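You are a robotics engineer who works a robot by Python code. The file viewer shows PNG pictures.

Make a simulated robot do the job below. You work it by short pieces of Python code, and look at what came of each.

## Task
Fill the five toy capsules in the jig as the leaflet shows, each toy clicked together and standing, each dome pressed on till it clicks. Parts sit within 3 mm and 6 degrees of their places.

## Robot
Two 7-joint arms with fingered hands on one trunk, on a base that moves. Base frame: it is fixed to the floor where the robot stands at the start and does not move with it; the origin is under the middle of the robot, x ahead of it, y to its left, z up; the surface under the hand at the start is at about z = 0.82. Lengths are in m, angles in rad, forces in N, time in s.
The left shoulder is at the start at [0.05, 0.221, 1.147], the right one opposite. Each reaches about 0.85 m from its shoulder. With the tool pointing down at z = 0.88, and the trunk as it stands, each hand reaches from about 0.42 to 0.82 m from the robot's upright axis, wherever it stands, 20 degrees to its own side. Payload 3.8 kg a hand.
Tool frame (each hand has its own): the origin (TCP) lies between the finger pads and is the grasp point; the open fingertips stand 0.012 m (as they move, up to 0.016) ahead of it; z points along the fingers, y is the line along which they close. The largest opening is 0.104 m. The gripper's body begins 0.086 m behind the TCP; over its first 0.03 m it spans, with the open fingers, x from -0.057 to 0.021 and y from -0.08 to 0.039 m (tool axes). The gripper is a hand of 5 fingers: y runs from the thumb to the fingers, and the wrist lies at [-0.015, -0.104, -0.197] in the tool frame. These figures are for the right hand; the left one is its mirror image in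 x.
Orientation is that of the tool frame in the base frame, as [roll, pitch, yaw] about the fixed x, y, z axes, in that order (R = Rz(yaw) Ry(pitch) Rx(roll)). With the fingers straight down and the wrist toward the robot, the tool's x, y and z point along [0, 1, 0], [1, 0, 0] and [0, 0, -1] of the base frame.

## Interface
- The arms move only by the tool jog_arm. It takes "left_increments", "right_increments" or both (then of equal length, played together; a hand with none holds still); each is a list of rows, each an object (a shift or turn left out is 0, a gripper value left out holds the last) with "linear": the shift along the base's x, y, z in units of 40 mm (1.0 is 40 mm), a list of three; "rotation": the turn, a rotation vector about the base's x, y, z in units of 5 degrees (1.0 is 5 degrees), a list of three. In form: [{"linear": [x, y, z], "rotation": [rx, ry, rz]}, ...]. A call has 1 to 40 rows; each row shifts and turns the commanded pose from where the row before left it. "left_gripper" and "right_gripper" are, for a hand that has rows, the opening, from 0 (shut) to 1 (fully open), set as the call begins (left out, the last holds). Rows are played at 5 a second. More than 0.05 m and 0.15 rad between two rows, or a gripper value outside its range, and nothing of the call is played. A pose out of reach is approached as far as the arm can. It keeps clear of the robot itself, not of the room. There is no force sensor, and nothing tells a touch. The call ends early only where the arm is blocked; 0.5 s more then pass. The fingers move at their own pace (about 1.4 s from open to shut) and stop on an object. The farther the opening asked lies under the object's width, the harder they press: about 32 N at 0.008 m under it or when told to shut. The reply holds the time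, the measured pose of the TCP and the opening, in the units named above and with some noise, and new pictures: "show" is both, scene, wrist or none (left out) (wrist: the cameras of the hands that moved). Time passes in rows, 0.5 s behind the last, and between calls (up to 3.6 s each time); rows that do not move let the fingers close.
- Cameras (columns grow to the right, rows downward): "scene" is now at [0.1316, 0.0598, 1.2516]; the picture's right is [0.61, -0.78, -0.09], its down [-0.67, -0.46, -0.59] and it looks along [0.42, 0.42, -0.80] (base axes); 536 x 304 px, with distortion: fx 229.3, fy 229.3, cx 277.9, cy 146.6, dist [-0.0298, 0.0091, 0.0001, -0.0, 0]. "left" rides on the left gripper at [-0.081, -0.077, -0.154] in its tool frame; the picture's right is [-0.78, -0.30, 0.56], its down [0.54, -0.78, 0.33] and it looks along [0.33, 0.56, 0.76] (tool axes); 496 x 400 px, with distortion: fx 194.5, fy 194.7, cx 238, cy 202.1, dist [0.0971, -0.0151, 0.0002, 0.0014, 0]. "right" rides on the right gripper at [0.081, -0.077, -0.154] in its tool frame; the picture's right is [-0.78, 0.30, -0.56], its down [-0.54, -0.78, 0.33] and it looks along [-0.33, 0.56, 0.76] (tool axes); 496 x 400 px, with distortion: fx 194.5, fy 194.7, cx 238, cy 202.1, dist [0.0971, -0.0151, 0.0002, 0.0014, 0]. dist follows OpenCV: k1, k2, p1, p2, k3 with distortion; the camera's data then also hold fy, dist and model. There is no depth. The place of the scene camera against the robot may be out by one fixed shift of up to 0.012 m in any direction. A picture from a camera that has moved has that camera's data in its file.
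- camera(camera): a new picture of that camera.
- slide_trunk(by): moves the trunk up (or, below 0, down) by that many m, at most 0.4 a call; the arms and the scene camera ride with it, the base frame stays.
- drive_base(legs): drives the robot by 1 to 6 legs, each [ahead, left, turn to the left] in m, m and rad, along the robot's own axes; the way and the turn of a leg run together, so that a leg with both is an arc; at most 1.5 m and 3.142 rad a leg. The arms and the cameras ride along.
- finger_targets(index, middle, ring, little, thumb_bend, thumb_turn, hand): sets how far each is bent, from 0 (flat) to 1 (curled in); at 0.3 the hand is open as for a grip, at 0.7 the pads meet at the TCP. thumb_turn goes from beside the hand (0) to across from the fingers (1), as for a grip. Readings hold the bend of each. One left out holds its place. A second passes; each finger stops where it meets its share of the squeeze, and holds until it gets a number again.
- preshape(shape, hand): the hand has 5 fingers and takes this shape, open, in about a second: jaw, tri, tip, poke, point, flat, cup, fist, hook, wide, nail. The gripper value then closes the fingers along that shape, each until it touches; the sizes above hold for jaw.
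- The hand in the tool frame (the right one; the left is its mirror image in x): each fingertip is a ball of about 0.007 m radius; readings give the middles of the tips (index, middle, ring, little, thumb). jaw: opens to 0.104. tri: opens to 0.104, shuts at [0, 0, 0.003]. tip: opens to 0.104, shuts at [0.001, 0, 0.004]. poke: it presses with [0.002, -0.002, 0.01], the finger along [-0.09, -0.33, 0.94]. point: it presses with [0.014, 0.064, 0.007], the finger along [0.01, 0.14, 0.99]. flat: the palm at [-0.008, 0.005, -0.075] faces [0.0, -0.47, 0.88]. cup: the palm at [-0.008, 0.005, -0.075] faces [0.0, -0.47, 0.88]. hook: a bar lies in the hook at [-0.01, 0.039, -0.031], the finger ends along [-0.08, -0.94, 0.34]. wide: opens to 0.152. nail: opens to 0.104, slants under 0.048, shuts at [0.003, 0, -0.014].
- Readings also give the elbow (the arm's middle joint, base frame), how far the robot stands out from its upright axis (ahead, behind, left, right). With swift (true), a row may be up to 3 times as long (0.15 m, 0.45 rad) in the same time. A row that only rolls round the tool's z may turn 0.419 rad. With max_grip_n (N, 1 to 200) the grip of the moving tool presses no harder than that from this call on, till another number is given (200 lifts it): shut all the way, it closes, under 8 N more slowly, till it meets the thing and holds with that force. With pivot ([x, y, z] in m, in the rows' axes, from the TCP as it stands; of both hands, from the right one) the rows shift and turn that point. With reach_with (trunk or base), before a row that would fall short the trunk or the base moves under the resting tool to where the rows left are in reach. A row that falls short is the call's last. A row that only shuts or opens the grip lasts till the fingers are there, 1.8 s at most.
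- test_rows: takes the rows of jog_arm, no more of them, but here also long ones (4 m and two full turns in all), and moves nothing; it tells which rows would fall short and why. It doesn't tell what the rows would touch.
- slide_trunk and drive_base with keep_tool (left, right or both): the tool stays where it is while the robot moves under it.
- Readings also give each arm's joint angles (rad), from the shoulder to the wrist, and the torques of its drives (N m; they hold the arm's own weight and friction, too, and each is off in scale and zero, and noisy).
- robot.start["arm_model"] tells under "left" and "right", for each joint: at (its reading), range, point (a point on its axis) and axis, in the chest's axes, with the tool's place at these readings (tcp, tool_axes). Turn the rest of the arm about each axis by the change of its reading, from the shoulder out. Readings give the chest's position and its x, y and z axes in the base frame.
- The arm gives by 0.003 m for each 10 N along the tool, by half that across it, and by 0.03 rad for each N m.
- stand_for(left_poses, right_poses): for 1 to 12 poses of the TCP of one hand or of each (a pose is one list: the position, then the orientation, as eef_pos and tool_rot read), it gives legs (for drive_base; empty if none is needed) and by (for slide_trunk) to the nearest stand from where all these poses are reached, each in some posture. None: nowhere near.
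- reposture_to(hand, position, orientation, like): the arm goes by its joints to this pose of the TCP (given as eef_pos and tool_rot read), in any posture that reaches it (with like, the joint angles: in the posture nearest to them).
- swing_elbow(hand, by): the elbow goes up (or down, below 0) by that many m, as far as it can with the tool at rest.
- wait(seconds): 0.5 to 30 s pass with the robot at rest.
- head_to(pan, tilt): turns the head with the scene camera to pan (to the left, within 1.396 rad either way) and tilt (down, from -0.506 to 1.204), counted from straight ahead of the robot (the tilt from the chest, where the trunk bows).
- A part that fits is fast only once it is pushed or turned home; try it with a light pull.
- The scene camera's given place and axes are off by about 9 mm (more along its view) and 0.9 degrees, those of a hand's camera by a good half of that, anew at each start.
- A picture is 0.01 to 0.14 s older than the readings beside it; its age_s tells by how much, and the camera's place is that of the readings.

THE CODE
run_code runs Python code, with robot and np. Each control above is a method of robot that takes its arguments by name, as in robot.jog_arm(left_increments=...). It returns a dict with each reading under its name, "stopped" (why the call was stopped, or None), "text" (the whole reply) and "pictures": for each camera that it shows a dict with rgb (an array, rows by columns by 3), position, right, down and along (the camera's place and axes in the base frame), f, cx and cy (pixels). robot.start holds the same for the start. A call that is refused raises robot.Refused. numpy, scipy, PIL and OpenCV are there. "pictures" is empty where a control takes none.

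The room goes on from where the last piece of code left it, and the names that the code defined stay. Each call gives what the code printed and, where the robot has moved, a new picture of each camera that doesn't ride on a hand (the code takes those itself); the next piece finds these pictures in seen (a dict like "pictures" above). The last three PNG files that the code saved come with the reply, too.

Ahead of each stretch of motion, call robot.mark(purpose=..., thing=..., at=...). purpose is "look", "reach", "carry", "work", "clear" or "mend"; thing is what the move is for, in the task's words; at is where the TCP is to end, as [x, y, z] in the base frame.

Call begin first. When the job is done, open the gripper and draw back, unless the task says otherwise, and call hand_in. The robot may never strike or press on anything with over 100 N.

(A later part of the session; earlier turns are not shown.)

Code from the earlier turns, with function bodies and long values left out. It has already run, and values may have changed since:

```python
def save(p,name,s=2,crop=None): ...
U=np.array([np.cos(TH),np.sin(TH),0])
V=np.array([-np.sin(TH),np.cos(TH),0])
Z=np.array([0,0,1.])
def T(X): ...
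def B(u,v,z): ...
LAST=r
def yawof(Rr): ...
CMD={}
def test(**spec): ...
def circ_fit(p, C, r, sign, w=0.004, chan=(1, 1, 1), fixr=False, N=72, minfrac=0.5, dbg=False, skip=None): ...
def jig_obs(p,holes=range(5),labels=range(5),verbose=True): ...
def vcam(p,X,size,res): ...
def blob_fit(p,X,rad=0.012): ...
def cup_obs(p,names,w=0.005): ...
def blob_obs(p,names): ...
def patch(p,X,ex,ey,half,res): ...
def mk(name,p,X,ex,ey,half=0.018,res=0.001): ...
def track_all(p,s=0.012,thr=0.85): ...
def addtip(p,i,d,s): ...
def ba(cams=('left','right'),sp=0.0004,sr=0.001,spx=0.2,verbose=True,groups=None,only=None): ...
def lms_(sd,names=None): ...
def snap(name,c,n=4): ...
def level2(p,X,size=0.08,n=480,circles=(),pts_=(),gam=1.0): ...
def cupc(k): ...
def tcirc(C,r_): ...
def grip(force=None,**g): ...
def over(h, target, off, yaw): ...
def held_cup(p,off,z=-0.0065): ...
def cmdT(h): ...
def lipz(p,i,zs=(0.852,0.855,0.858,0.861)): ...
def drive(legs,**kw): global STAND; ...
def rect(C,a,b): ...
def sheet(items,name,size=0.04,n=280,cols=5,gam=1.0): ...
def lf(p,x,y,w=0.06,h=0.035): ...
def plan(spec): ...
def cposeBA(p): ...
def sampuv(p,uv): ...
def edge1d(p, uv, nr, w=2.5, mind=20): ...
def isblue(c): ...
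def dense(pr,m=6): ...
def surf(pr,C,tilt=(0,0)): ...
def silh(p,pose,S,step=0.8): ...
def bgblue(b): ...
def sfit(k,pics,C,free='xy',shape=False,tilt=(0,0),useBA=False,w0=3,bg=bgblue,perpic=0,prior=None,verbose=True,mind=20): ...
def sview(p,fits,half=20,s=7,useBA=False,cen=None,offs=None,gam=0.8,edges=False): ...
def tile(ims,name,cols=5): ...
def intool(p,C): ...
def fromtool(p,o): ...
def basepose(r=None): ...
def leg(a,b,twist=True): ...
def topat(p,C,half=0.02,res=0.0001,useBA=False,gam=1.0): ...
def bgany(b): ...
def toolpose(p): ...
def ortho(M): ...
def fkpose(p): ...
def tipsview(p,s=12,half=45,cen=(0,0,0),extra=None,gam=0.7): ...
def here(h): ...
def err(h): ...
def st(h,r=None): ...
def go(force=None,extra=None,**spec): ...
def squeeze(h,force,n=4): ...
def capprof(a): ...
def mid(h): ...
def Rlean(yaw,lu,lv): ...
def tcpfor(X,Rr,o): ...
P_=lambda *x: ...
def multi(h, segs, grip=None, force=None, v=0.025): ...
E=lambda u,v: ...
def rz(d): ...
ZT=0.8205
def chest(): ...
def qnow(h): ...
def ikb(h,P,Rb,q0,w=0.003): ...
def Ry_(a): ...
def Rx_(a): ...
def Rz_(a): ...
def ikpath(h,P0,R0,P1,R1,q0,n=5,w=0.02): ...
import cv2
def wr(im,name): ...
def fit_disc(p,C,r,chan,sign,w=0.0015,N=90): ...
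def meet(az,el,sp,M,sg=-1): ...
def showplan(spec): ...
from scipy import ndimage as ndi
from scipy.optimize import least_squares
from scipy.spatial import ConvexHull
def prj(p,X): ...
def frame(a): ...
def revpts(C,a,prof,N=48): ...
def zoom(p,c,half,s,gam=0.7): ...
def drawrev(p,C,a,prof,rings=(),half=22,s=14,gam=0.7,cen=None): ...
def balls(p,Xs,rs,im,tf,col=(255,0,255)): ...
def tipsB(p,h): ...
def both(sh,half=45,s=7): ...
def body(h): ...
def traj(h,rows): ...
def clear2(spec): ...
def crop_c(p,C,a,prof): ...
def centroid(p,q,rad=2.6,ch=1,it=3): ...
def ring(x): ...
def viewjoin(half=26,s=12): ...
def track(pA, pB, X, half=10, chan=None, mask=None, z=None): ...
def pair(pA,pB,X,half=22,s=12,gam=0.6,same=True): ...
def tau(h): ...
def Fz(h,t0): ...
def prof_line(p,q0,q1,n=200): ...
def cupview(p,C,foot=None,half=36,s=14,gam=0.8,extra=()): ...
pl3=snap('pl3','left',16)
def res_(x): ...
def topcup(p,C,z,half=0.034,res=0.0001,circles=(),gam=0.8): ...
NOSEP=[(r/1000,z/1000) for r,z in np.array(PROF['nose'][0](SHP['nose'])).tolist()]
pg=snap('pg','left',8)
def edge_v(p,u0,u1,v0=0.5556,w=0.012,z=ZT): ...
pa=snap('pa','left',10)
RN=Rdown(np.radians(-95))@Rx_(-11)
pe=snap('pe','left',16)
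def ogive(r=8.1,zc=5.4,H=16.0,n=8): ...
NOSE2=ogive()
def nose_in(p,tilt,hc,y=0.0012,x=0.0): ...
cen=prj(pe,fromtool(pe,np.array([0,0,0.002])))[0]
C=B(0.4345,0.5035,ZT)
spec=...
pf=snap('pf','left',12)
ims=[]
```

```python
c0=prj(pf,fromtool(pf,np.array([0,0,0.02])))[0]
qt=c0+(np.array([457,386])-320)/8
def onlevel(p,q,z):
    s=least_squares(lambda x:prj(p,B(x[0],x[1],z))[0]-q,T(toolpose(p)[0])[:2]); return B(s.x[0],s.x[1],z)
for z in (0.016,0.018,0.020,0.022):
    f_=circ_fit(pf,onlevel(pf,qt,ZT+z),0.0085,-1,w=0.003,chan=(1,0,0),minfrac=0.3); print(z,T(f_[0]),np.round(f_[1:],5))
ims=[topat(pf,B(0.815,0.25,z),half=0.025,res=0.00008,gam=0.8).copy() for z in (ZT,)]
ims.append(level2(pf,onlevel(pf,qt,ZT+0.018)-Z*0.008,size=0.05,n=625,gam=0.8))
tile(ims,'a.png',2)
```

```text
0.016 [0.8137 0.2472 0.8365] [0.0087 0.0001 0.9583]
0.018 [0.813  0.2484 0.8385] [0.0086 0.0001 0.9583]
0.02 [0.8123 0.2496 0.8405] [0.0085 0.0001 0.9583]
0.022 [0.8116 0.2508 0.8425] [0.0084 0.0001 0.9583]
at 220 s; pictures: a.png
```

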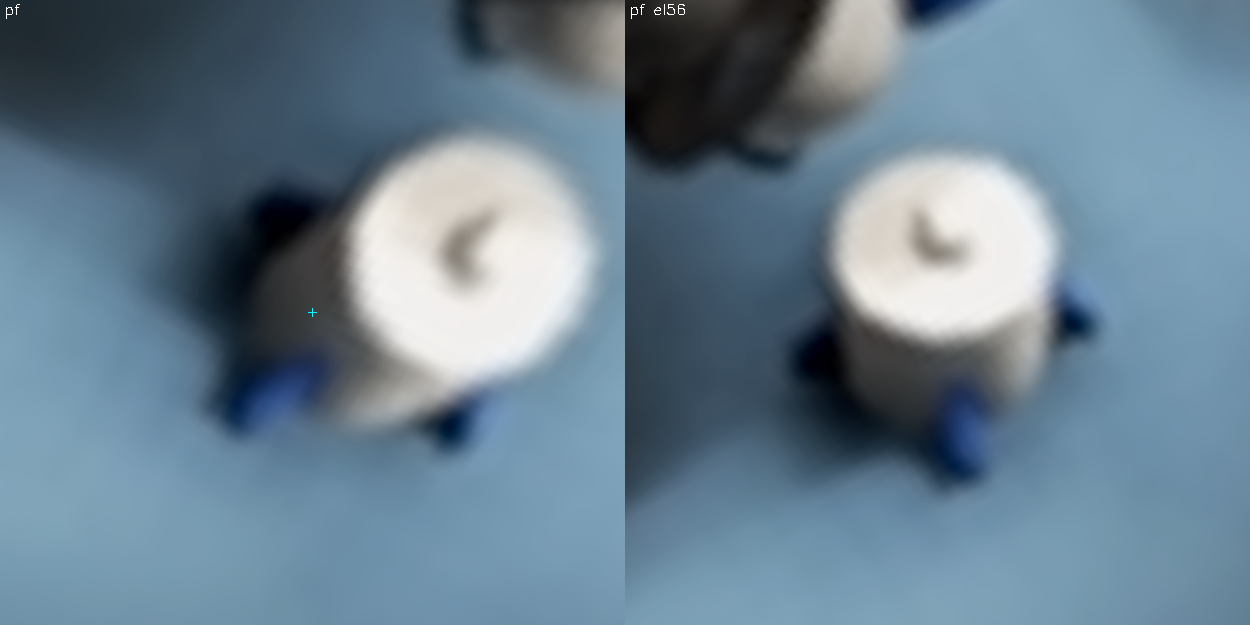

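```python
NOSE3=[(r*8.3/8.6,z*15.6/15.1) for r,z in NOSEP]
def edgepts(p,C,a,prof,chan,N=60,w=2.5):
    q=prj(p,revpts(C,a,prof,96)); hl=q[ConvexHull(q).vertices]; c=hl.mean(0); out=[]
    from matplotlib.path import Path
    return hl
def hull_dist(p,C,a,prof,Q):
    q=prj(p,revpts(C,a,prof,72)); eq=ConvexHull(q).equations
    return (Q@eq[:,:2].T+eq[:,2]).max(1)
def radial_edges(p,c,angs,r0,r1,fn,sign=-1):
    out=[]
    for an in angs:
        dvec=np.array([np.cos(np.radians(an)),np.sin(np.radians(an))]); rs=np.arange(r0,r1,0.05); q=c+rs[:,None]*dvec
        I=np.stack([ndi.map_coordinates(p['rgb'][...,k].astype(float),[q[:,1],q[:,0]],order=3) for k in range(3)],1)
        g=sign*np.gradient(ndi.gaussian_filter1d(fn(I),6)); out.append(q[np.argmax(g)])
    return np.array(out)
cn=c0+(np.array([268,285])-320)/8
Q=np.r_[radial_edges(pf,cn,np.r_[-60:25:10],5,12,lambda I:I[:,0]+I[:,1],1),radial_edges(pf,cn,np.r_[140:171:10],5,12,lambda I:I[:,0]+I[:,1],1),radial_edges(pf,cn,[-115,-105,-95,-170,-160,-150],4,12,lambda I:I[:,2]-I[:,0],-1)]
ims=[]
for tilt in (5,11,17):
    def res_(x):
        C,a=nose_in(pf,tilt,x[2]/1000,x[1]/1000,x[0]/1000)
        return np.r_[hull_dist(pf,C,a,NOSE3,Q)/0.4,x[0]/0.6,(x[1]-0.4)/0.8,(x[2]-5.5)/1.5]
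    s_=least_squares(res_,[0,0,5.5],diff_step=None,x_scale=1); C,a=nose_in(pf,tilt,s_.x[2]/1000,s_.x[1]/1000,s_.x[0]/1000)
    print(tilt,s_.x.round(2),round(s_.cost,1),T(C))
    im=drawrev(pf,C,a,NOSE3,rings=[(0.0003,0.0156),(0.0083,0)],half=14,s=15,gam=0.6,cen=cn)
    for x in (Q-cn+14)*15: cv2.circle(im,tuple(np.round(x).astype(int).tolist()),2,(255,0,0),-1)
    ims.append(im)
tile(ims,'a.png',3)
```

```text
5 [-0.27  0.86  7.59] 9.7 [0.8188 0.2449 0.8678]
11 [-0.43  1.05  7.45] 9.1 [0.8187 0.2456 0.8679]
17 [-0.58  1.13  7.33] 8.8 [0.8186 0.2463 0.8681]
at 220 s; pictures: a.png
```

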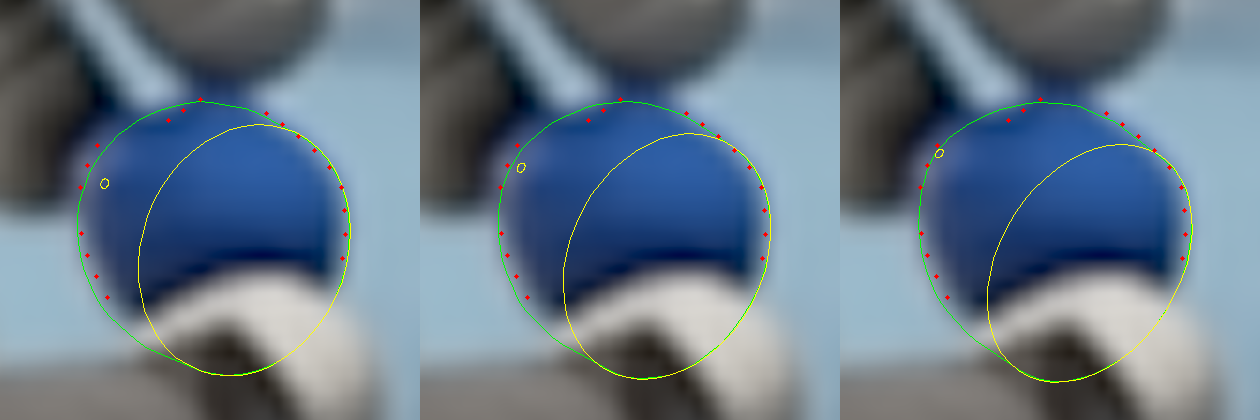

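```python
c=cmdT('left'); Cn_tool=intool(pf,B(0.8187,0.2456,0.8679)); print(Cn_tool)
go(left=dict(wps=[(c[0]-0.0047,c[1]+0.0011,c[2]-0.012),(c[0]-0.0047,c[1]+0.0011,c[2]-0.025)],R=RN,v=0.008))
t0=tau('left')
pg=snap('pg','left',12)
RK=B(0.8140,0.2467,ZT)
ROCKP=[(0.0083,0),(0.0083,0.0152)]
def fins(C,ang,r=0.0125): return np.array([C+r*(np.cos(np.radians(ang+90*k))*U+np.sin(np.radians(ang+90*k))*V) for k in range(4)])
def rockview(p,C,ang=40,half=24,s=13,gam=0.6,cen=None):
    cen=prj(p,C+Z*0.015)[0] if cen is None else cen
    im=drawrev(p,C,Z,ROCKP,rings=[(0.0083,0.0152)],half=half,s=s,gam=gam,cen=cen)
    for x in (prj(p,fins(C,ang))-cen+half)*s: cv2.circle(im,tuple(np.round(x).astype(int).tolist()),4,(255,0,0),1)
    return im
tile([rockview(pf,RK),rockview(pg,RK)],'a.png',2)
print('corner',track(pf,pg,B(0.744,0.283,ZT+0.002),12),'fin',track(pf,pg,B(0.8055,0.2555,ZT+0.003),4),'fin',track(pf,pg,B(0.805,0.238,ZT+0.002),4))
print(T(fromtool(pg,Cn_tool)))
```

```text
[-0.0004 -0.0004  0.0108]
left T [0.8143 0.2483 0.8533] yaw -95.0 tilt [ -0.96 -10.96] w 0.0106 q [0.597, 0.955, -0.693, 1.03, 1.248, -0.452, -0.143] t 221.4 ('err', array([-1. ,  1.2,  0.3]))
corner (array([-0.5 ,  0.42]), np.float64(0.02)) fin (array([-0.95,  0.53]), np.float64(0.04)) fin (array([-0.53,  0.46]), np.float64(0.04))
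[0.8137 0.2467 0.8426]
at 221 s; pictures: scene, a.png
```

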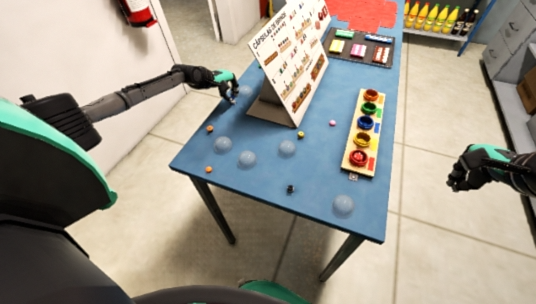

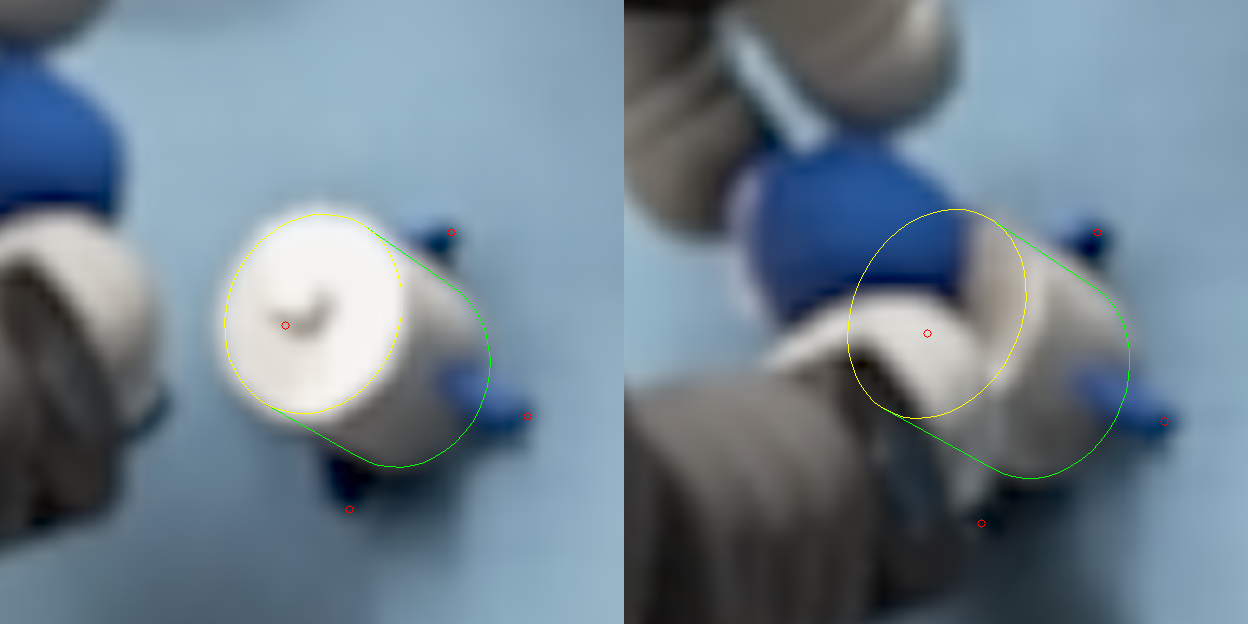

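```python
c=cmdT('left')
go(left=dict(wps=[(c[0]-0.0002,c[1]+0.0003,c[2]-0.0055)],R=RN,v=0.0015))
print(Fz('left',t0),LAST['left_fingertips'],LAST['left_grip_width'])
ph=snap('ph','left',12)
cen=prj(pg,RK+Z*0.017)[0]
tile([rockview(pg,RK+B(-0.0006,0.0005,0),cen=cen),rockview(ph,RK+B(-0.0006,0.0005,0),cen=cen)],'a.png',2)
print('corner',track(pg,ph,B(0.744,0.283,ZT+0.002),12),'fin',track(pg,ph,B(0.8055,0.2555,ZT+0.003),4),'fin',track(pg,ph,B(0.805,0.238,ZT+0.002),4))
print(T(fromtool(ph,Cn_tool)))
```

```text
left T [0.815  0.2486 0.8492] yaw -95.1 tilt [ -0.93 -10.93] w 0.0106 q [0.595, 0.944, -0.693, 1.012, 1.255, -0.443, -0.161] t 222.7 ('err', array([-0.1,  1.2,  1.7]))
0.6 [[-0.0082, 0.0124, 0.0037], [0.0076, 0.0136, 0.0041], [0.0246, -0.0075, -0.0581], [0.036, -0.0083, -0.0642], [-0.0001, -0.012, 0.0031]] 0.0106
corner (array([ 0.34, -0.45]), np.float64(0.01)) fin (array([ 1.75, -2.09]), np.float64(0.03)) fin (array([ 1.47, -2.45]), np.float64(0.03))
[0.8144 0.247  0.8385]
at 223 s; pictures: scene, a.png
```

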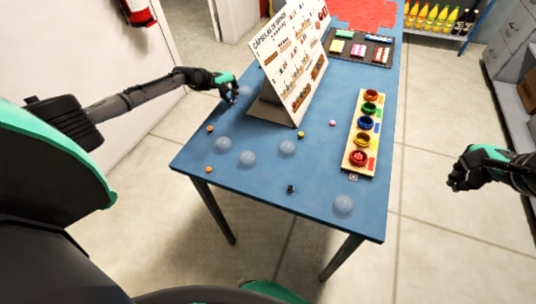

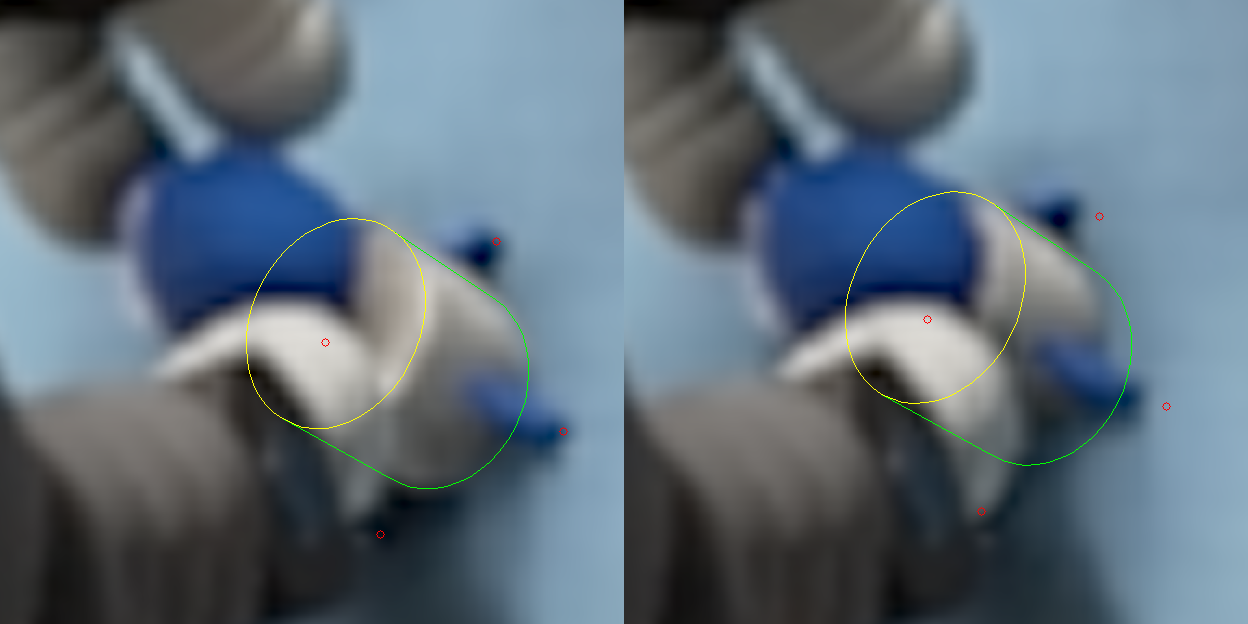

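```python
grip(left=0.155)
pi_=snap('pi','left',12)
tile([zoom(p,cen,20,15,0.6)[0] for p in (ph,pi_)],'a.png',2)
print('corner',track(ph,pi_,B(0.744,0.283,ZT+0.002),12),'fin',track(ph,pi_,B(0.807,0.2535,ZT+0.003),4),'fin',track(ph,pi_,B(0.8065,0.236,ZT+0.002),4))
```

```text
left T [0.8148 0.2487 0.847 ] yaw -95.1 tilt [ -0.93 -10.98] w 0.0152 q [0.595, 0.942, -0.695, 1.009, 1.257, -0.442, -0.162] t 224.1 ('err', array([-0.3,  1.3, -0.5]))
   tips [[-0.0083, 0.0142, 0.0032], [0.0077, 0.0148, 0.0039], [-0.0002, -0.016, 0.0031]]
corner (array([0.15, 0.88]), np.float64(0.01)) fin (array([-0.35,  1.08]), np.float64(0.04)) fin (array([-0.65,  1.22]), np.float64(0.04))
at 224 s; pictures: scene, a.png
```

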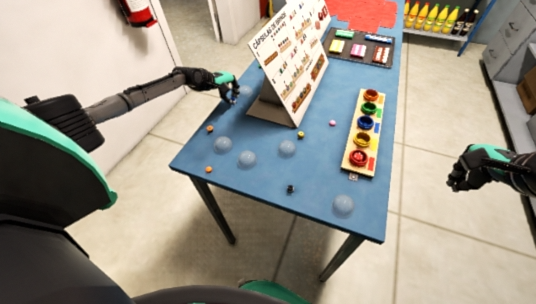

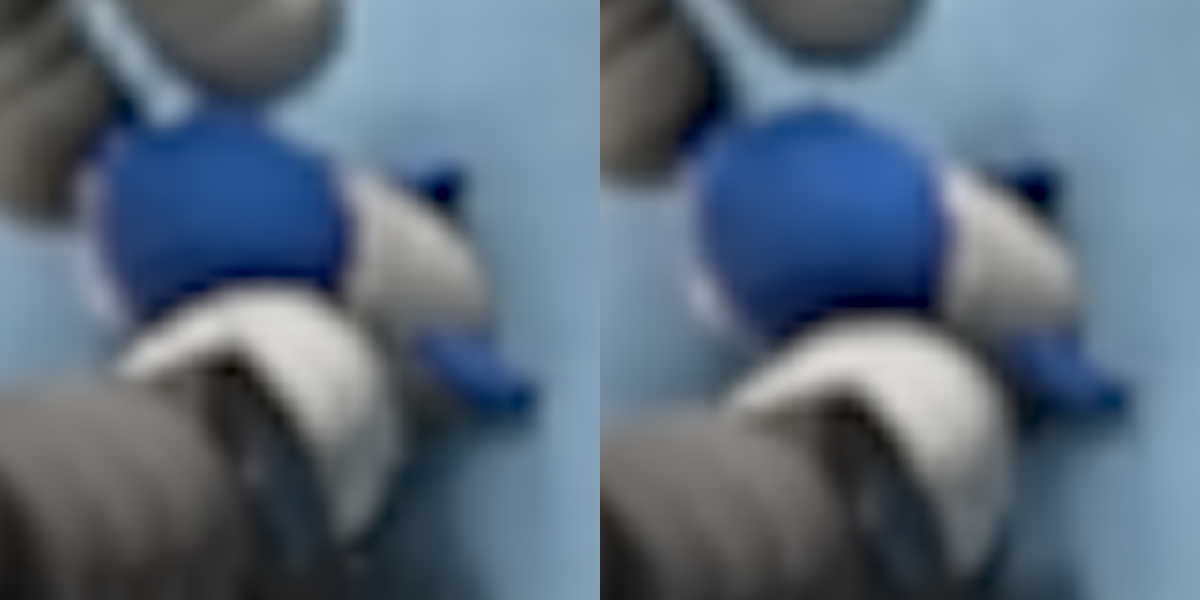

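```python
YL=-85
robot.mark(purpose='work',thing='click the blue nose onto the rocket body',at=B(0.8147,0.2462,0.848).tolist())
c=cmdT('left'); print(c)
spec=dict(left=dict(wps=[(c[0],c[1]-0.0003,0.860),(0.8147,0.2462,0.869)],yaw=YL,rs=(0.35,1),v=0.008,w=0.08))
test(**spec)
go(**spec)
pj_=snap('pj','left',12)
RK2=B(0.8145,0.2461,ZT)
ROCKF=ROCKP+[(r,z+0.017) for r,z in NOSE3]
def fullview(p,C,ang=40,half=22,s=14,gam=0.6,cen=None,prof=None):
    cen=prj(p,C+Z*0.015)[0] if cen is None else cen
    im=drawrev(p,C,Z,prof or ROCKF,rings=[(0.0083,0.0152),(0.0003,0.0326)],half=half,s=s,gam=gam,cen=cen)
    for x in (prj(p,fins(C,ang))-cen+half)*s: cv2.circle(im,tuple(np.round(x).astype(int).tolist()),4,(255,0,0),1)
    return im
wr(fullview(pj_,RK2),'a.png'); print(intool(pj_,RK2))
```

```text
[0.8151 0.2474 0.8475]
7 rows: ['every row is in reach']
left T [0.8134 0.2466 0.8688] yaw -84.9 tilt [-0.26  0.03] w 0.0154 q [0.747, 0.906, -0.737, 0.99, 0.997, -0.745, 0.192] t 225.9 ('err', array([-1.3,  0.4, -0.2]))
[0.0013 0.0007 0.0483]
at 226 s; pictures: scene, a.png
```

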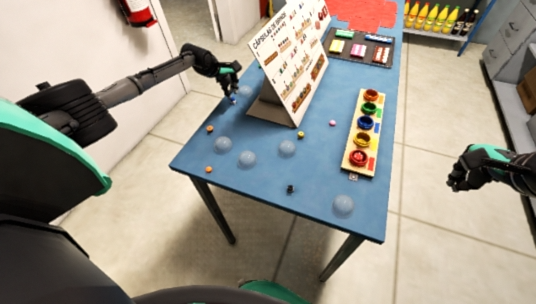

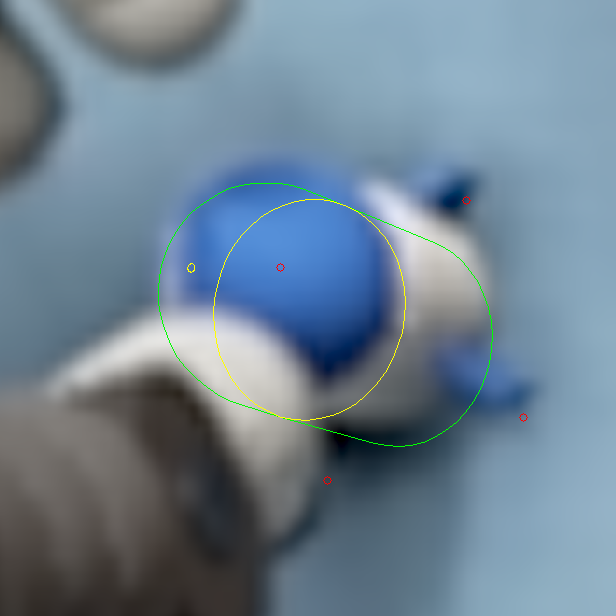

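```python
c=cmdT('left'); dxy=T(CMD['left'][1]@np.array([0.0002,0.0008,0]))
go(left=dict(wps=[(c[0]+dxy[0],c[1]+dxy[1],0.8615)],yaw=YL,v=0.003,grip=0.035),force=25)
t0=tau('left'); print(LAST['left_fingertips'])
go(left=dict(wps=[(c[0]+dxy[0],c[1]+dxy[1],0.8525)],yaw=YL,v=0.003))
print(Fz('left',t0),LAST['left_fingertips'])
pk=snap('pk','left',10)
cen=prj(pk,RK2+Z*0.018)[0]
tile([zoom(p,cen,22,14,0.6)[0] for p in (pj_,pk)],'a.png',2)
```

```text
left T [0.8158 0.2467 0.8613] yaw -84.9 tilt [-0.21  0.13] w 0.003 q [0.747, 0.89, -0.738, 0.965, 0.997, -0.73, 0.178] t 227.2 ('err', array([ 0.8,  1.3, -0.2]))
[[-0.0094, 0.0089, 0.0046], [0.0087, 0.01, 0.0038], [0.0246, -0.0067, -0.0551], [0.0371, -0.0079, -0.0616], [0.0, -0.0089, 0.0029]]
left T [0.816  0.2456 0.8549] yaw -84.9 tilt [-0.2  -0.09] w 0.006 q [0.745, 0.874, -0.738, 0.937, 0.998, -0.712, 0.164] t 228.9 ('err', array([1. , 0.2, 2.4]))
3.4 [[-0.0094, 0.0089, 0.0046], [0.0087, 0.01, 0.0038], [0.0246, -0.0067, -0.0551], [0.0371, -0.0079, -0.0616], [0.0, -0.0108, 0.0031]]
at 229 s; pictures: scene, a.png
```

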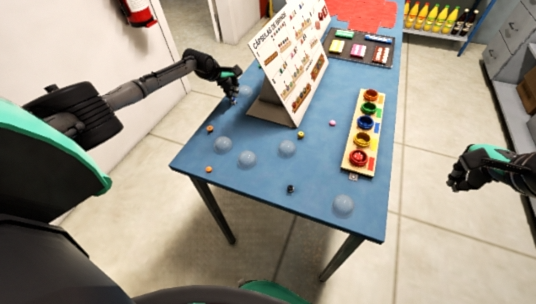

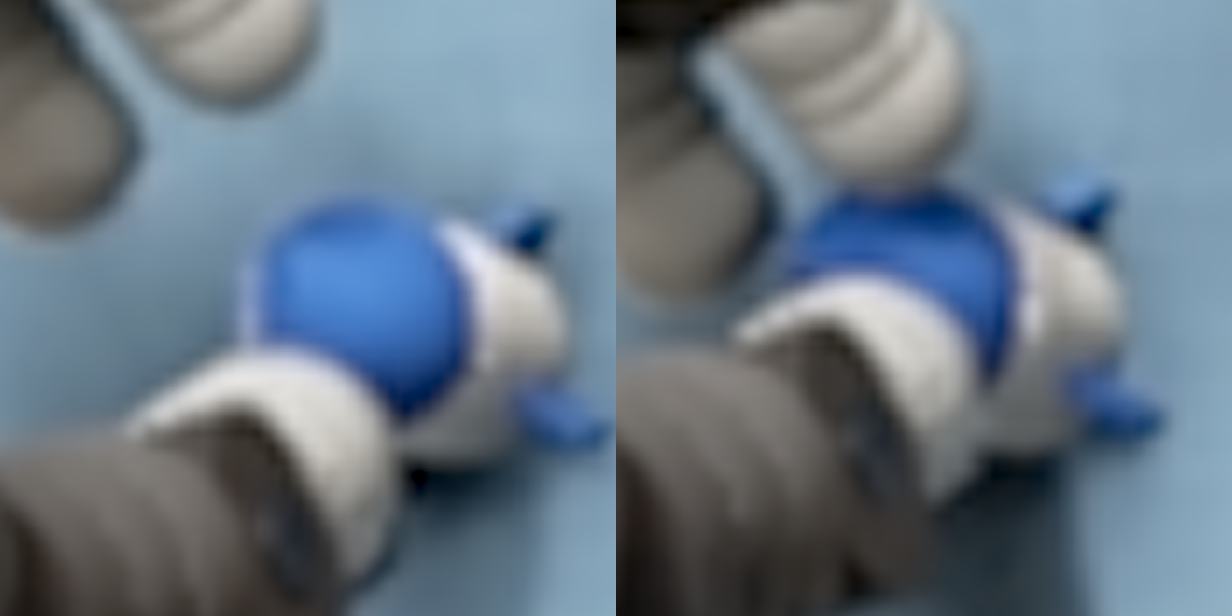

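```python
c=cmdT('left')
go(left=dict(wps=[(c[0],c[1],c[2]-0.0075)],yaw=YL,v=0.003))
print(Fz('left',t0),LAST['left_fingertips'])
pm=snap('pm','left',10)
tile([zoom(p,cen,22,14,0.6)[0] for p in (pk,pm)],'a.png',2)
```

```text
left T [0.8145 0.2475 0.8521] yaw -85.0 tilt [-0.25 -0.47] w 0.0063 q [0.744, 0.867, -0.735, 0.923, 1.002, -0.7, 0.155] t 230.4 ('err', array([-0.5,  2.1,  7.1]))
10.8 [[-0.0076, 0.0069, 0.0033], [0.0092, 0.0089, 0.0027], [0.0245, -0.0054, -0.0628], [0.0357, -0.0057, -0.0686], [-0.0002, -0.0082, 0.0021]]
at 230 s; pictures: scene, a.png
```

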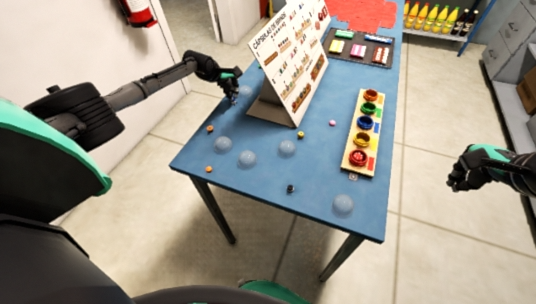

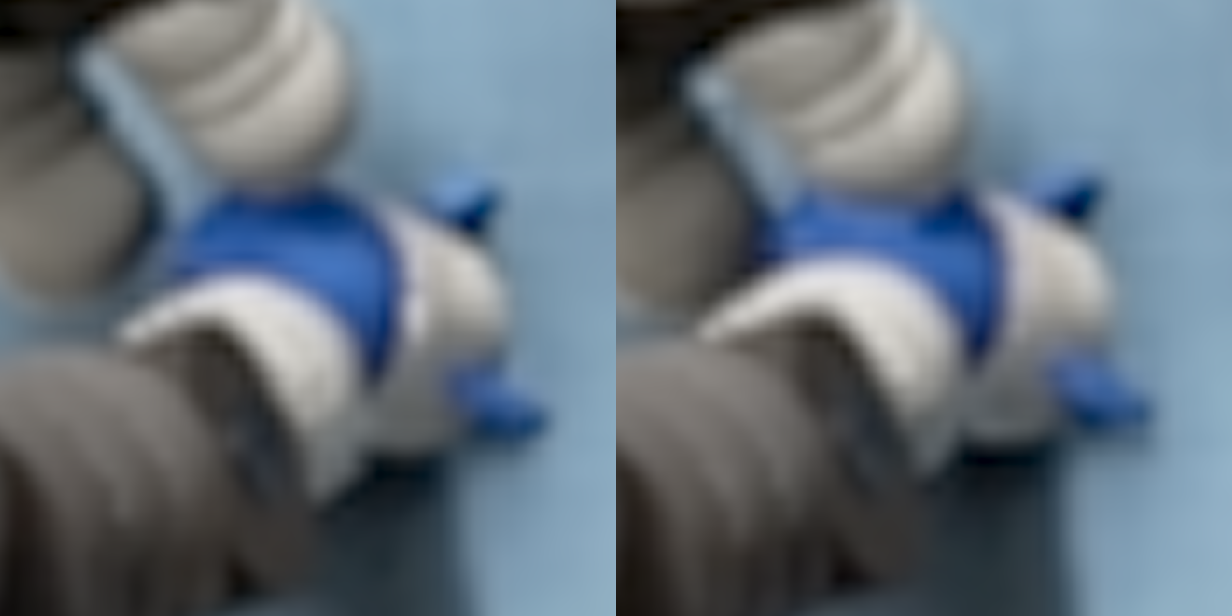

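```python
c=cmdT('left')
go(left=dict(wps=[(c[0],c[1],c[2]-0.0045)],yaw=YL,v=0.003))
print(Fz('left',t0),LAST['left_fingertips'])
pn=snap('pn','left',10)
tile([zoom(p,cen,22,14,0.6)[0] for p in (pm,pn)],'a.png',2)
```

```text
left T [0.8136 0.2465 0.852 ] yaw -85.0 tilt [-0.25 -0.59] w 0.0066 q [0.745, 0.86, -0.735, 0.911, 1.002, -0.695, 0.148] t 231.1 ('err', array([-1.3,  1.1, 11.5]))
15.3 [[-0.0076, 0.0069, 0.0033], [0.0092, 0.0089, 0.0027], [0.0257, -0.0054, -0.0637], [0.037, -0.0056, -0.0686], [-0.0002, -0.0082, 0.0021]]
at 231 s; pictures: scene, a.png
```

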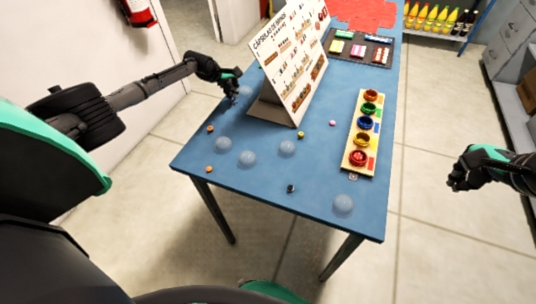

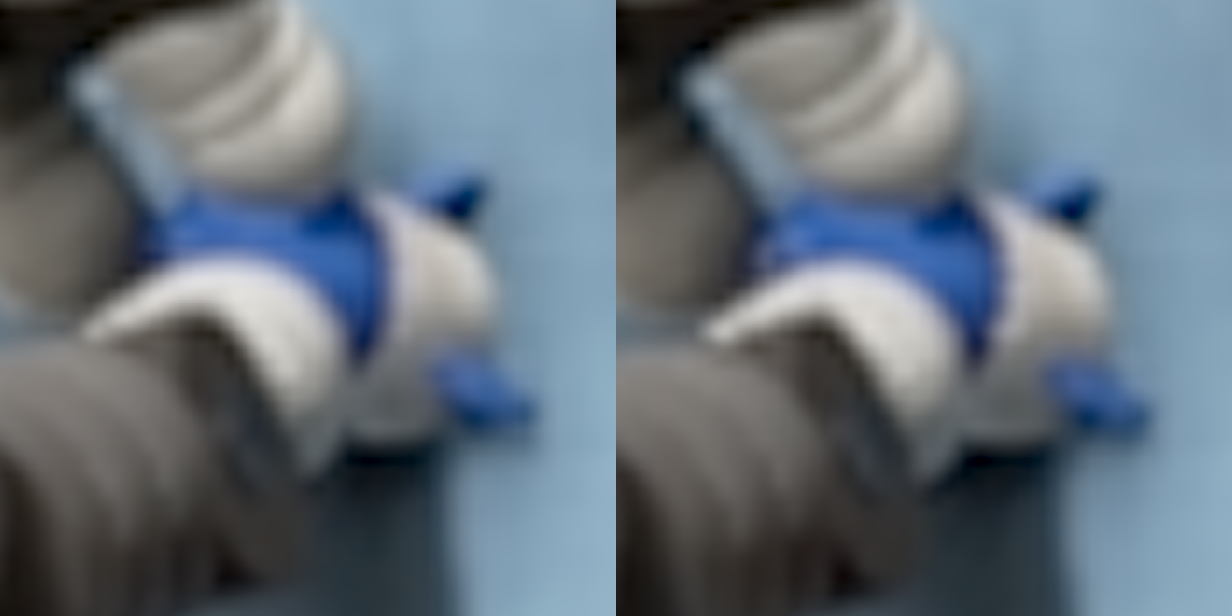

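```python
c=cmdT('left')
robot.mark(purpose='reach',thing='rocket',at=B(c[0],c[1],0.844).tolist())
go(left=dict(wps=[(c[0],c[1],0.8535)],yaw=YL,v=0.006))
go(left=dict(wps=[(c[0],c[1]-0.0003,0.8442)],yaw=YL,v=0.005,grip=0.19,delay=2))
po=snap('po','left',12)
RK3=fromtool(po,np.array([0,0.001,0.0237]))
ROCKF=ROCKP+[(r,z+0.0152) for r,z in NOSE3]
wr(fullview(po,RK3),'a.png'); print(T(RK3),LAST['left_fingertips'])
```

```text
left T [0.8146 0.2466 0.854 ] yaw -85.0 tilt [-0.26 -0.03] w 0.0057 q [0.742, 0.874, -0.733, 0.939, 0.997, -0.714, 0.164] t 232.4 ('err', array([-0.4,  1.1,  0.5]))
left T [0.814  0.246  0.8447] yaw -84.9 tilt [-0.26  0.02] w 0.0189 q [0.742, 0.853, -0.735, 0.902, 1.0, -0.695, 0.143] t 234.5 ('err', array([-1. ,  0.9,  0.5]))
[0.814 0.245 0.821] [[-0.0091, 0.0157, 0.004], [0.0079, 0.0173, 0.0042], [0.0257, -0.0071, -0.0555], [0.0368, -0.0081, -0.062], [0.0, -0.0183, 0.0033]]
at 235 s; pictures: scene, a.png
```

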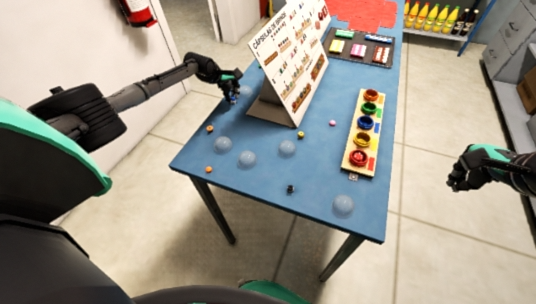

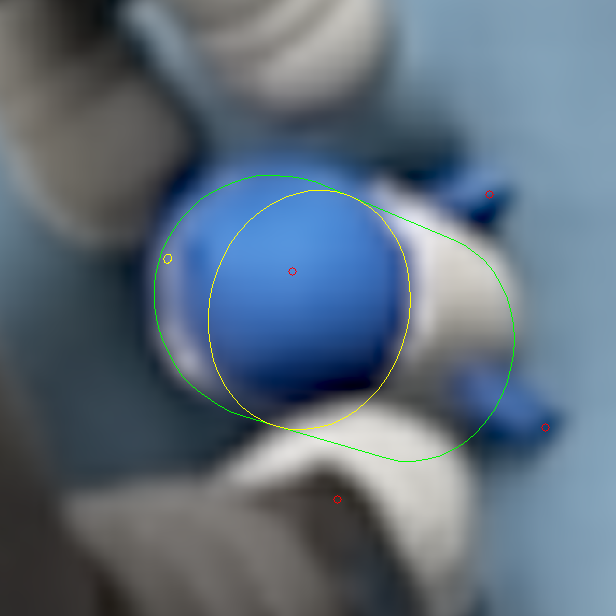

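```python
grip(force=1.5,left=0.0)
pp=snap('pp','left',8)
c=cmdT('left')
robot.mark(purpose='work',thing='rocket: light pull to check the click',at=B(c[0],c[1],c[2]+0.008).tolist())
go(left=dict(wps=[(c[0],c[1],c[2]+0.008)],yaw=YL,v=0.005))
pq=snap('pq','left',12)
cen=prj(pp,fromtool(pp,np.array([0,0,0.01])))[0]
tile([zoom(p,cen,22,14,0.6)[0] for p in (pp,pq)],'a.png',2); print(LAST['left_fingertips'])
```

```text
left T [0.8139 0.246  0.8448] yaw -84.9 tilt [-0.25 -0.02] w 0.0086 q [0.742, 0.853, -0.735, 0.902, 1.0, -0.695, 0.143] t 235.4 ('err', array([-1. ,  0.8,  0.6]))
   tips [[-0.0095, 0.0112, 0.0034], [0.0081, 0.0135, 0.0035], [-0.0002, -0.0144, 0.0024]]
left T [0.8148 0.2462 0.8529] yaw -84.9 tilt [-0.15 -0.  ] w 0.0087 q [0.742, 0.869, -0.73, 0.932, 0.995, -0.714, 0.161] t 236.5 ('err', array([-0.1,  1.1,  0.7]))
[[-0.0085, 0.0112, 0.0049], [0.0081, 0.0135, 0.0035], [0.025, -0.0071, -0.057], [0.037, -0.0088, -0.0638], [-0.0002, -0.0144, 0.0024]]
at 237 s; pictures: scene, a.png
```

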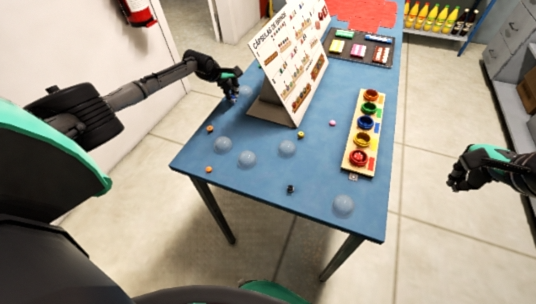

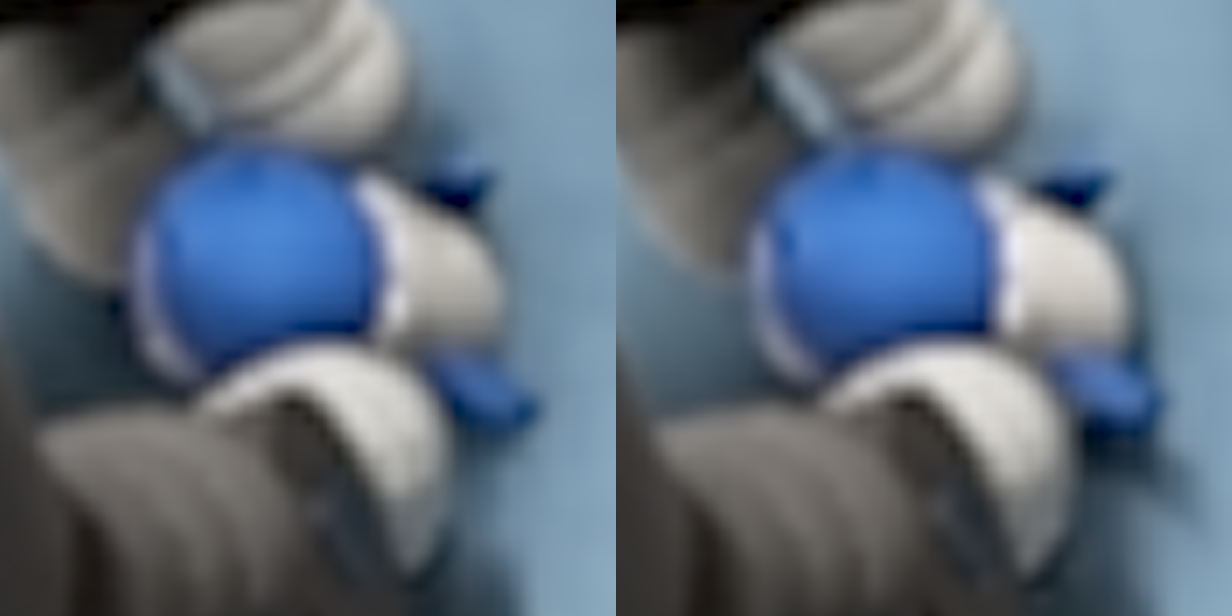

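```python
YL=-124.5
robot.mark(purpose='carry',thing='rocket into the yellow cup',at=B(0.350,0.2754,0.868).tolist())
spec=dict(left=dict(wps=[(0.812,0.262,0.882),(0.79,0.35,0.895),(0.72,0.405,0.897),(0.52,0.395,0.897),(0.40,0.31,0.897),(0.351,0.2745,0.893)],yaw=YL,v=0.034,blend=0.035,rs=(0.2,0.95)))
test(**spec); clear2(spec)
go(**spec)
print(LAST['left_fingertips'],LAST['left_grip_width'])
pf=snap('pf','left',12)
lipz(pf,1,zs=(0.855,0.857,0.859))
Cl=B(0.350,0.2754,0.857)
tile([cupview(pf,Cl,half=38,s=9),zoom(pf,cen,22,15,0.6)[0]],'a.png',2)
```

```text
21 rows: ['every row is in reach']
hand-hand clearance mm [487, 483, 472, 454, 436, 417, 391, 365, 339, 311, 283, 255, 228, 201, 178, 162, 148, 138, 132, 130, 117, 111]
left T [0.3522 0.2771 0.8939] yaw -124.5 tilt [0.12 0.11] w 0.0087 q [0.941, 0.276, -0.984, 1.114, 0.717, -0.942, 0.213] t 241.2 ('err', array([1.2, 2.6, 0.9]))
[[-0.0085, 0.0112, 0.0049], [0.0081, 0.0135, 0.0035], [0.025, -0.0071, -0.057], [0.037, -0.0088, -0.0638], [-0.0002, -0.0144, 0.0024]] 0.0087
0.855 [1.5 1.4] [0.0227 0.0003 0.5556]
0.857 [1.3 2.4] [0.0224 0.0003 0.5556]
0.859 [1.1 3.5] [0.0222 0.0003 0.5556]
Traceback (most recent call last):
  File "code158", line 11, in <module>
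    tile([cupview(pf,Cl,half=38,s=9),zoom(pf,cen,22,15,0.6)[0]],'a.png',2)
    ~~~~^^^^^^^^^^^^^^^^^^^^^^^^^^^^^^^^^^^^^^^^^^^^^^^^^^^^^^^^^^^^^^^^^^
  File "code42", line 71, in tile
    Image.fromarray(np.vstack([np.hstack(ims[i:i+cols]) for i in range(0,len(ims),cols)])).save(name)
                               ~~~~~~~~~^^^^^^^^^^^^^^^
ValueError: all the input array dimensions except for the concatenation axis must match exactly, but along dimension 0, the array at index 0 has size 684 and the array at index 1 has size 660
at 241 s; pictures: scene
```

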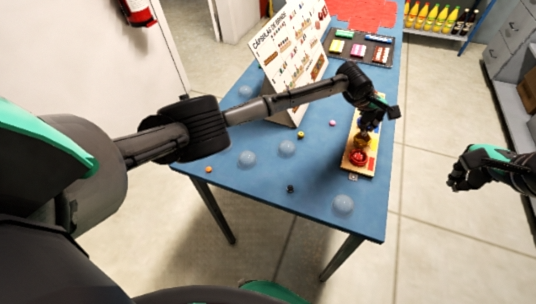

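```python
def tile2(ims,name,cols=2):
    H=max(i.shape[0] for i in ims); W=max(i.shape[1] for i in ims)
    tile([np.pad(i,((0,H-i.shape[0]),(0,W-i.shape[1]),(0,0))) for i in ims],name,cols)
foot=fromtool(pf,np.array([0,0.0008,0.0237])); print(T(foot))
tile2([topcup(pf,B(0.351,0.277,0),0.857,circles=(0.0211,0.0237)),topcup(pf,B(0.351,0.277,0),0.850,circles=(0.0275,)),topcup(pf,foot,foot[2],half=0.02,res=0.00006,circles=(0.0083,0.0125)),fullview(pf,foot,ang=0.6)],'a.png',2)
for sg,ch in [(1,(0,0,1))]:
    f_=circ_fit(pf,B(0.351,0.277,0.850),0.0275,sg,w=0.003,chan=ch,minfrac=0.3); print(T(f_[0]),f_[1:])
```

```text
[0.3518 0.2765 0.8702]
[0.3512 0.2792 0.85  ] (np.float64(0.025399455837707776), np.float64(0.0003460519080440145), np.float64(0.45833333333333337))
at 241 s; pictures: a.png
```

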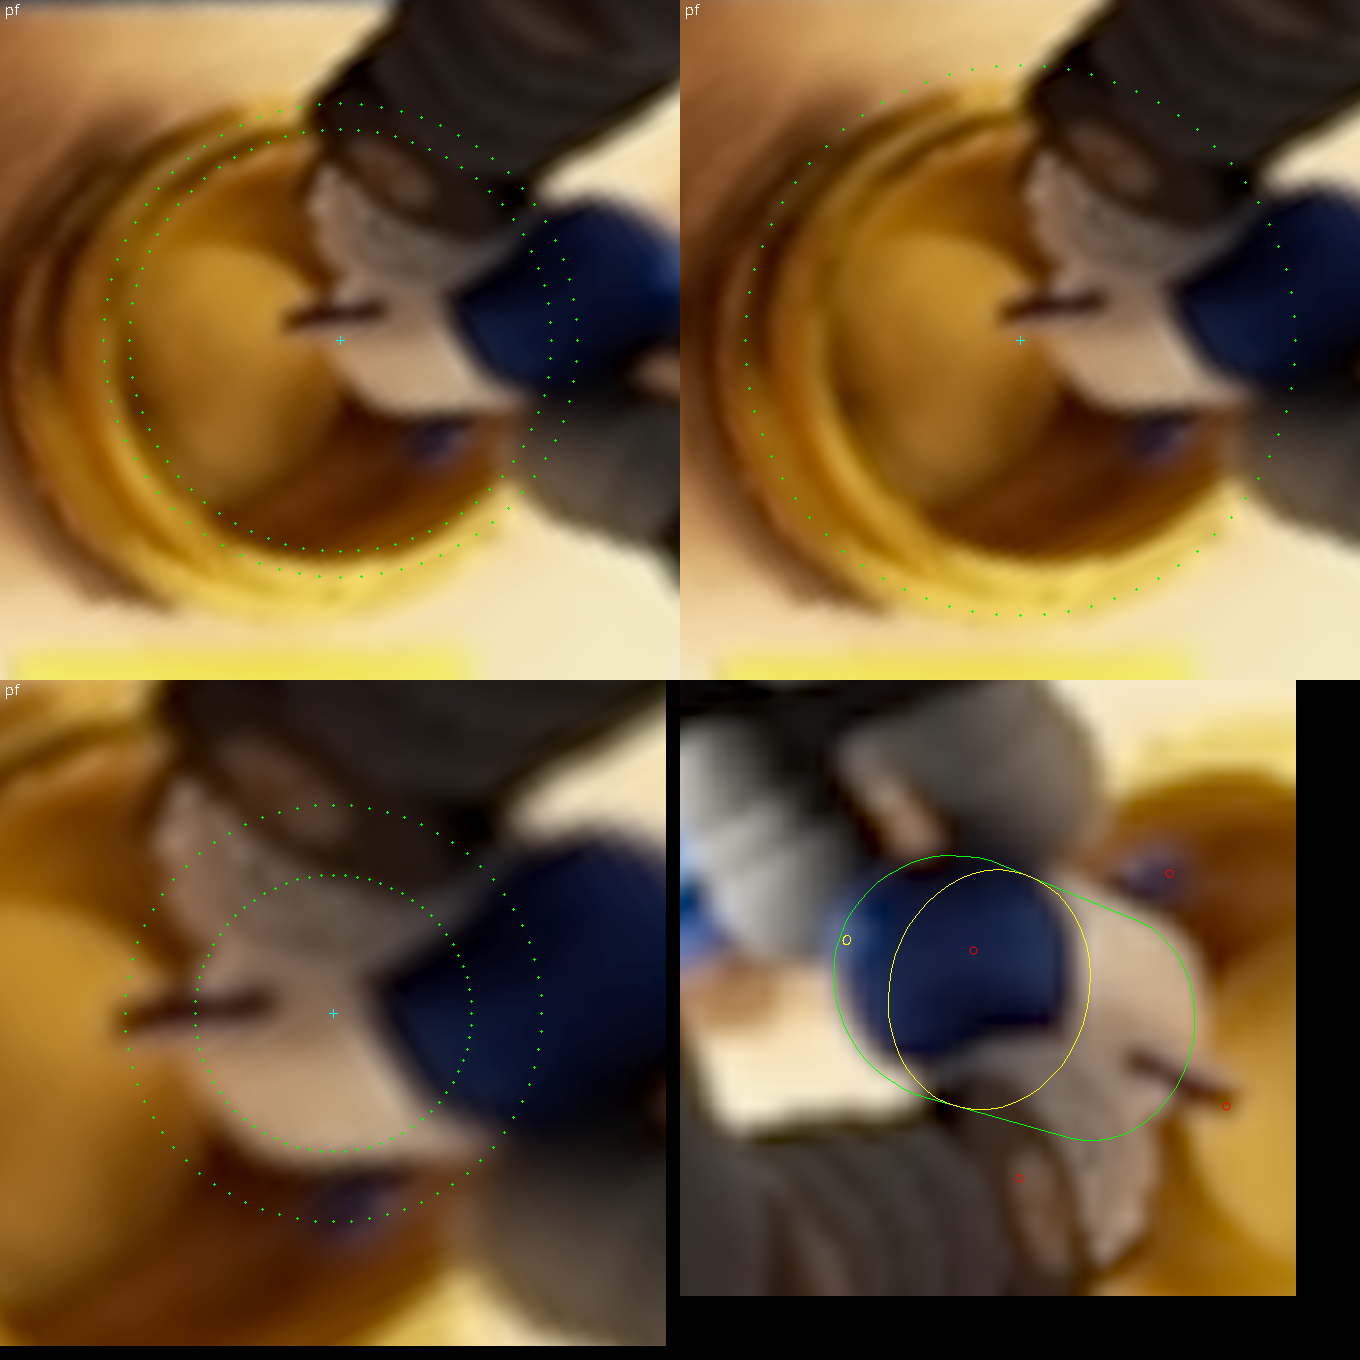

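```python
c=cmdT('left')
go(left=dict(wps=[(c[0]-0.0008,c[1]-0.0003,0.882),(c[0]-0.0008,c[1]-0.0003,0.8705)],yaw=YL,v=0.01))
t0=tau('left'); p1=snap('p1','left',8)
go(left=dict(wps=[(c[0]-0.0008,c[1]-0.0003,0.8655)],yaw=YL,v=0.002))
print(Fz('left',t0),tau('left')-t0,LAST['left_fingertips'])
p2=snap('p2','left',10)
Cl=B(0.3502,0.2768,0.857)
tile2([cupview(p,Cl,half=38,s=9,gam=0.65) for p in (p1,p2)],'a.png',2)
```

```text
left T [0.3496 0.2744 0.8709] yaw -124.5 tilt [0.19 0.16] w 0.0087 q [0.923, 0.248, -0.99, 1.045, 0.709, -0.885, 0.192] t 242.4 ('err', array([-0.6,  0.2,  0.4]))
left T [0.3498 0.276  0.8669] yaw -124.5 tilt [0.07 0.02] w 0.0087 q [0.918, 0.241, -0.991, 1.033, 0.705, -0.873, 0.19] t 243.5 ('err', array([-0.4,  1.8,  1.4]))
0.7 [-0.1  -0.62 -0.13 -0.43  0.   -0.17 -0.03] [[-0.0085, 0.0112, 0.0049], [0.0081, 0.0135, 0.0035], [0.025, -0.0071, -0.057], [0.037, -0.0088, -0.0638], [-0.0002, -0.0144, 0.0024]]
at 244 s; pictures: scene, a.png
```

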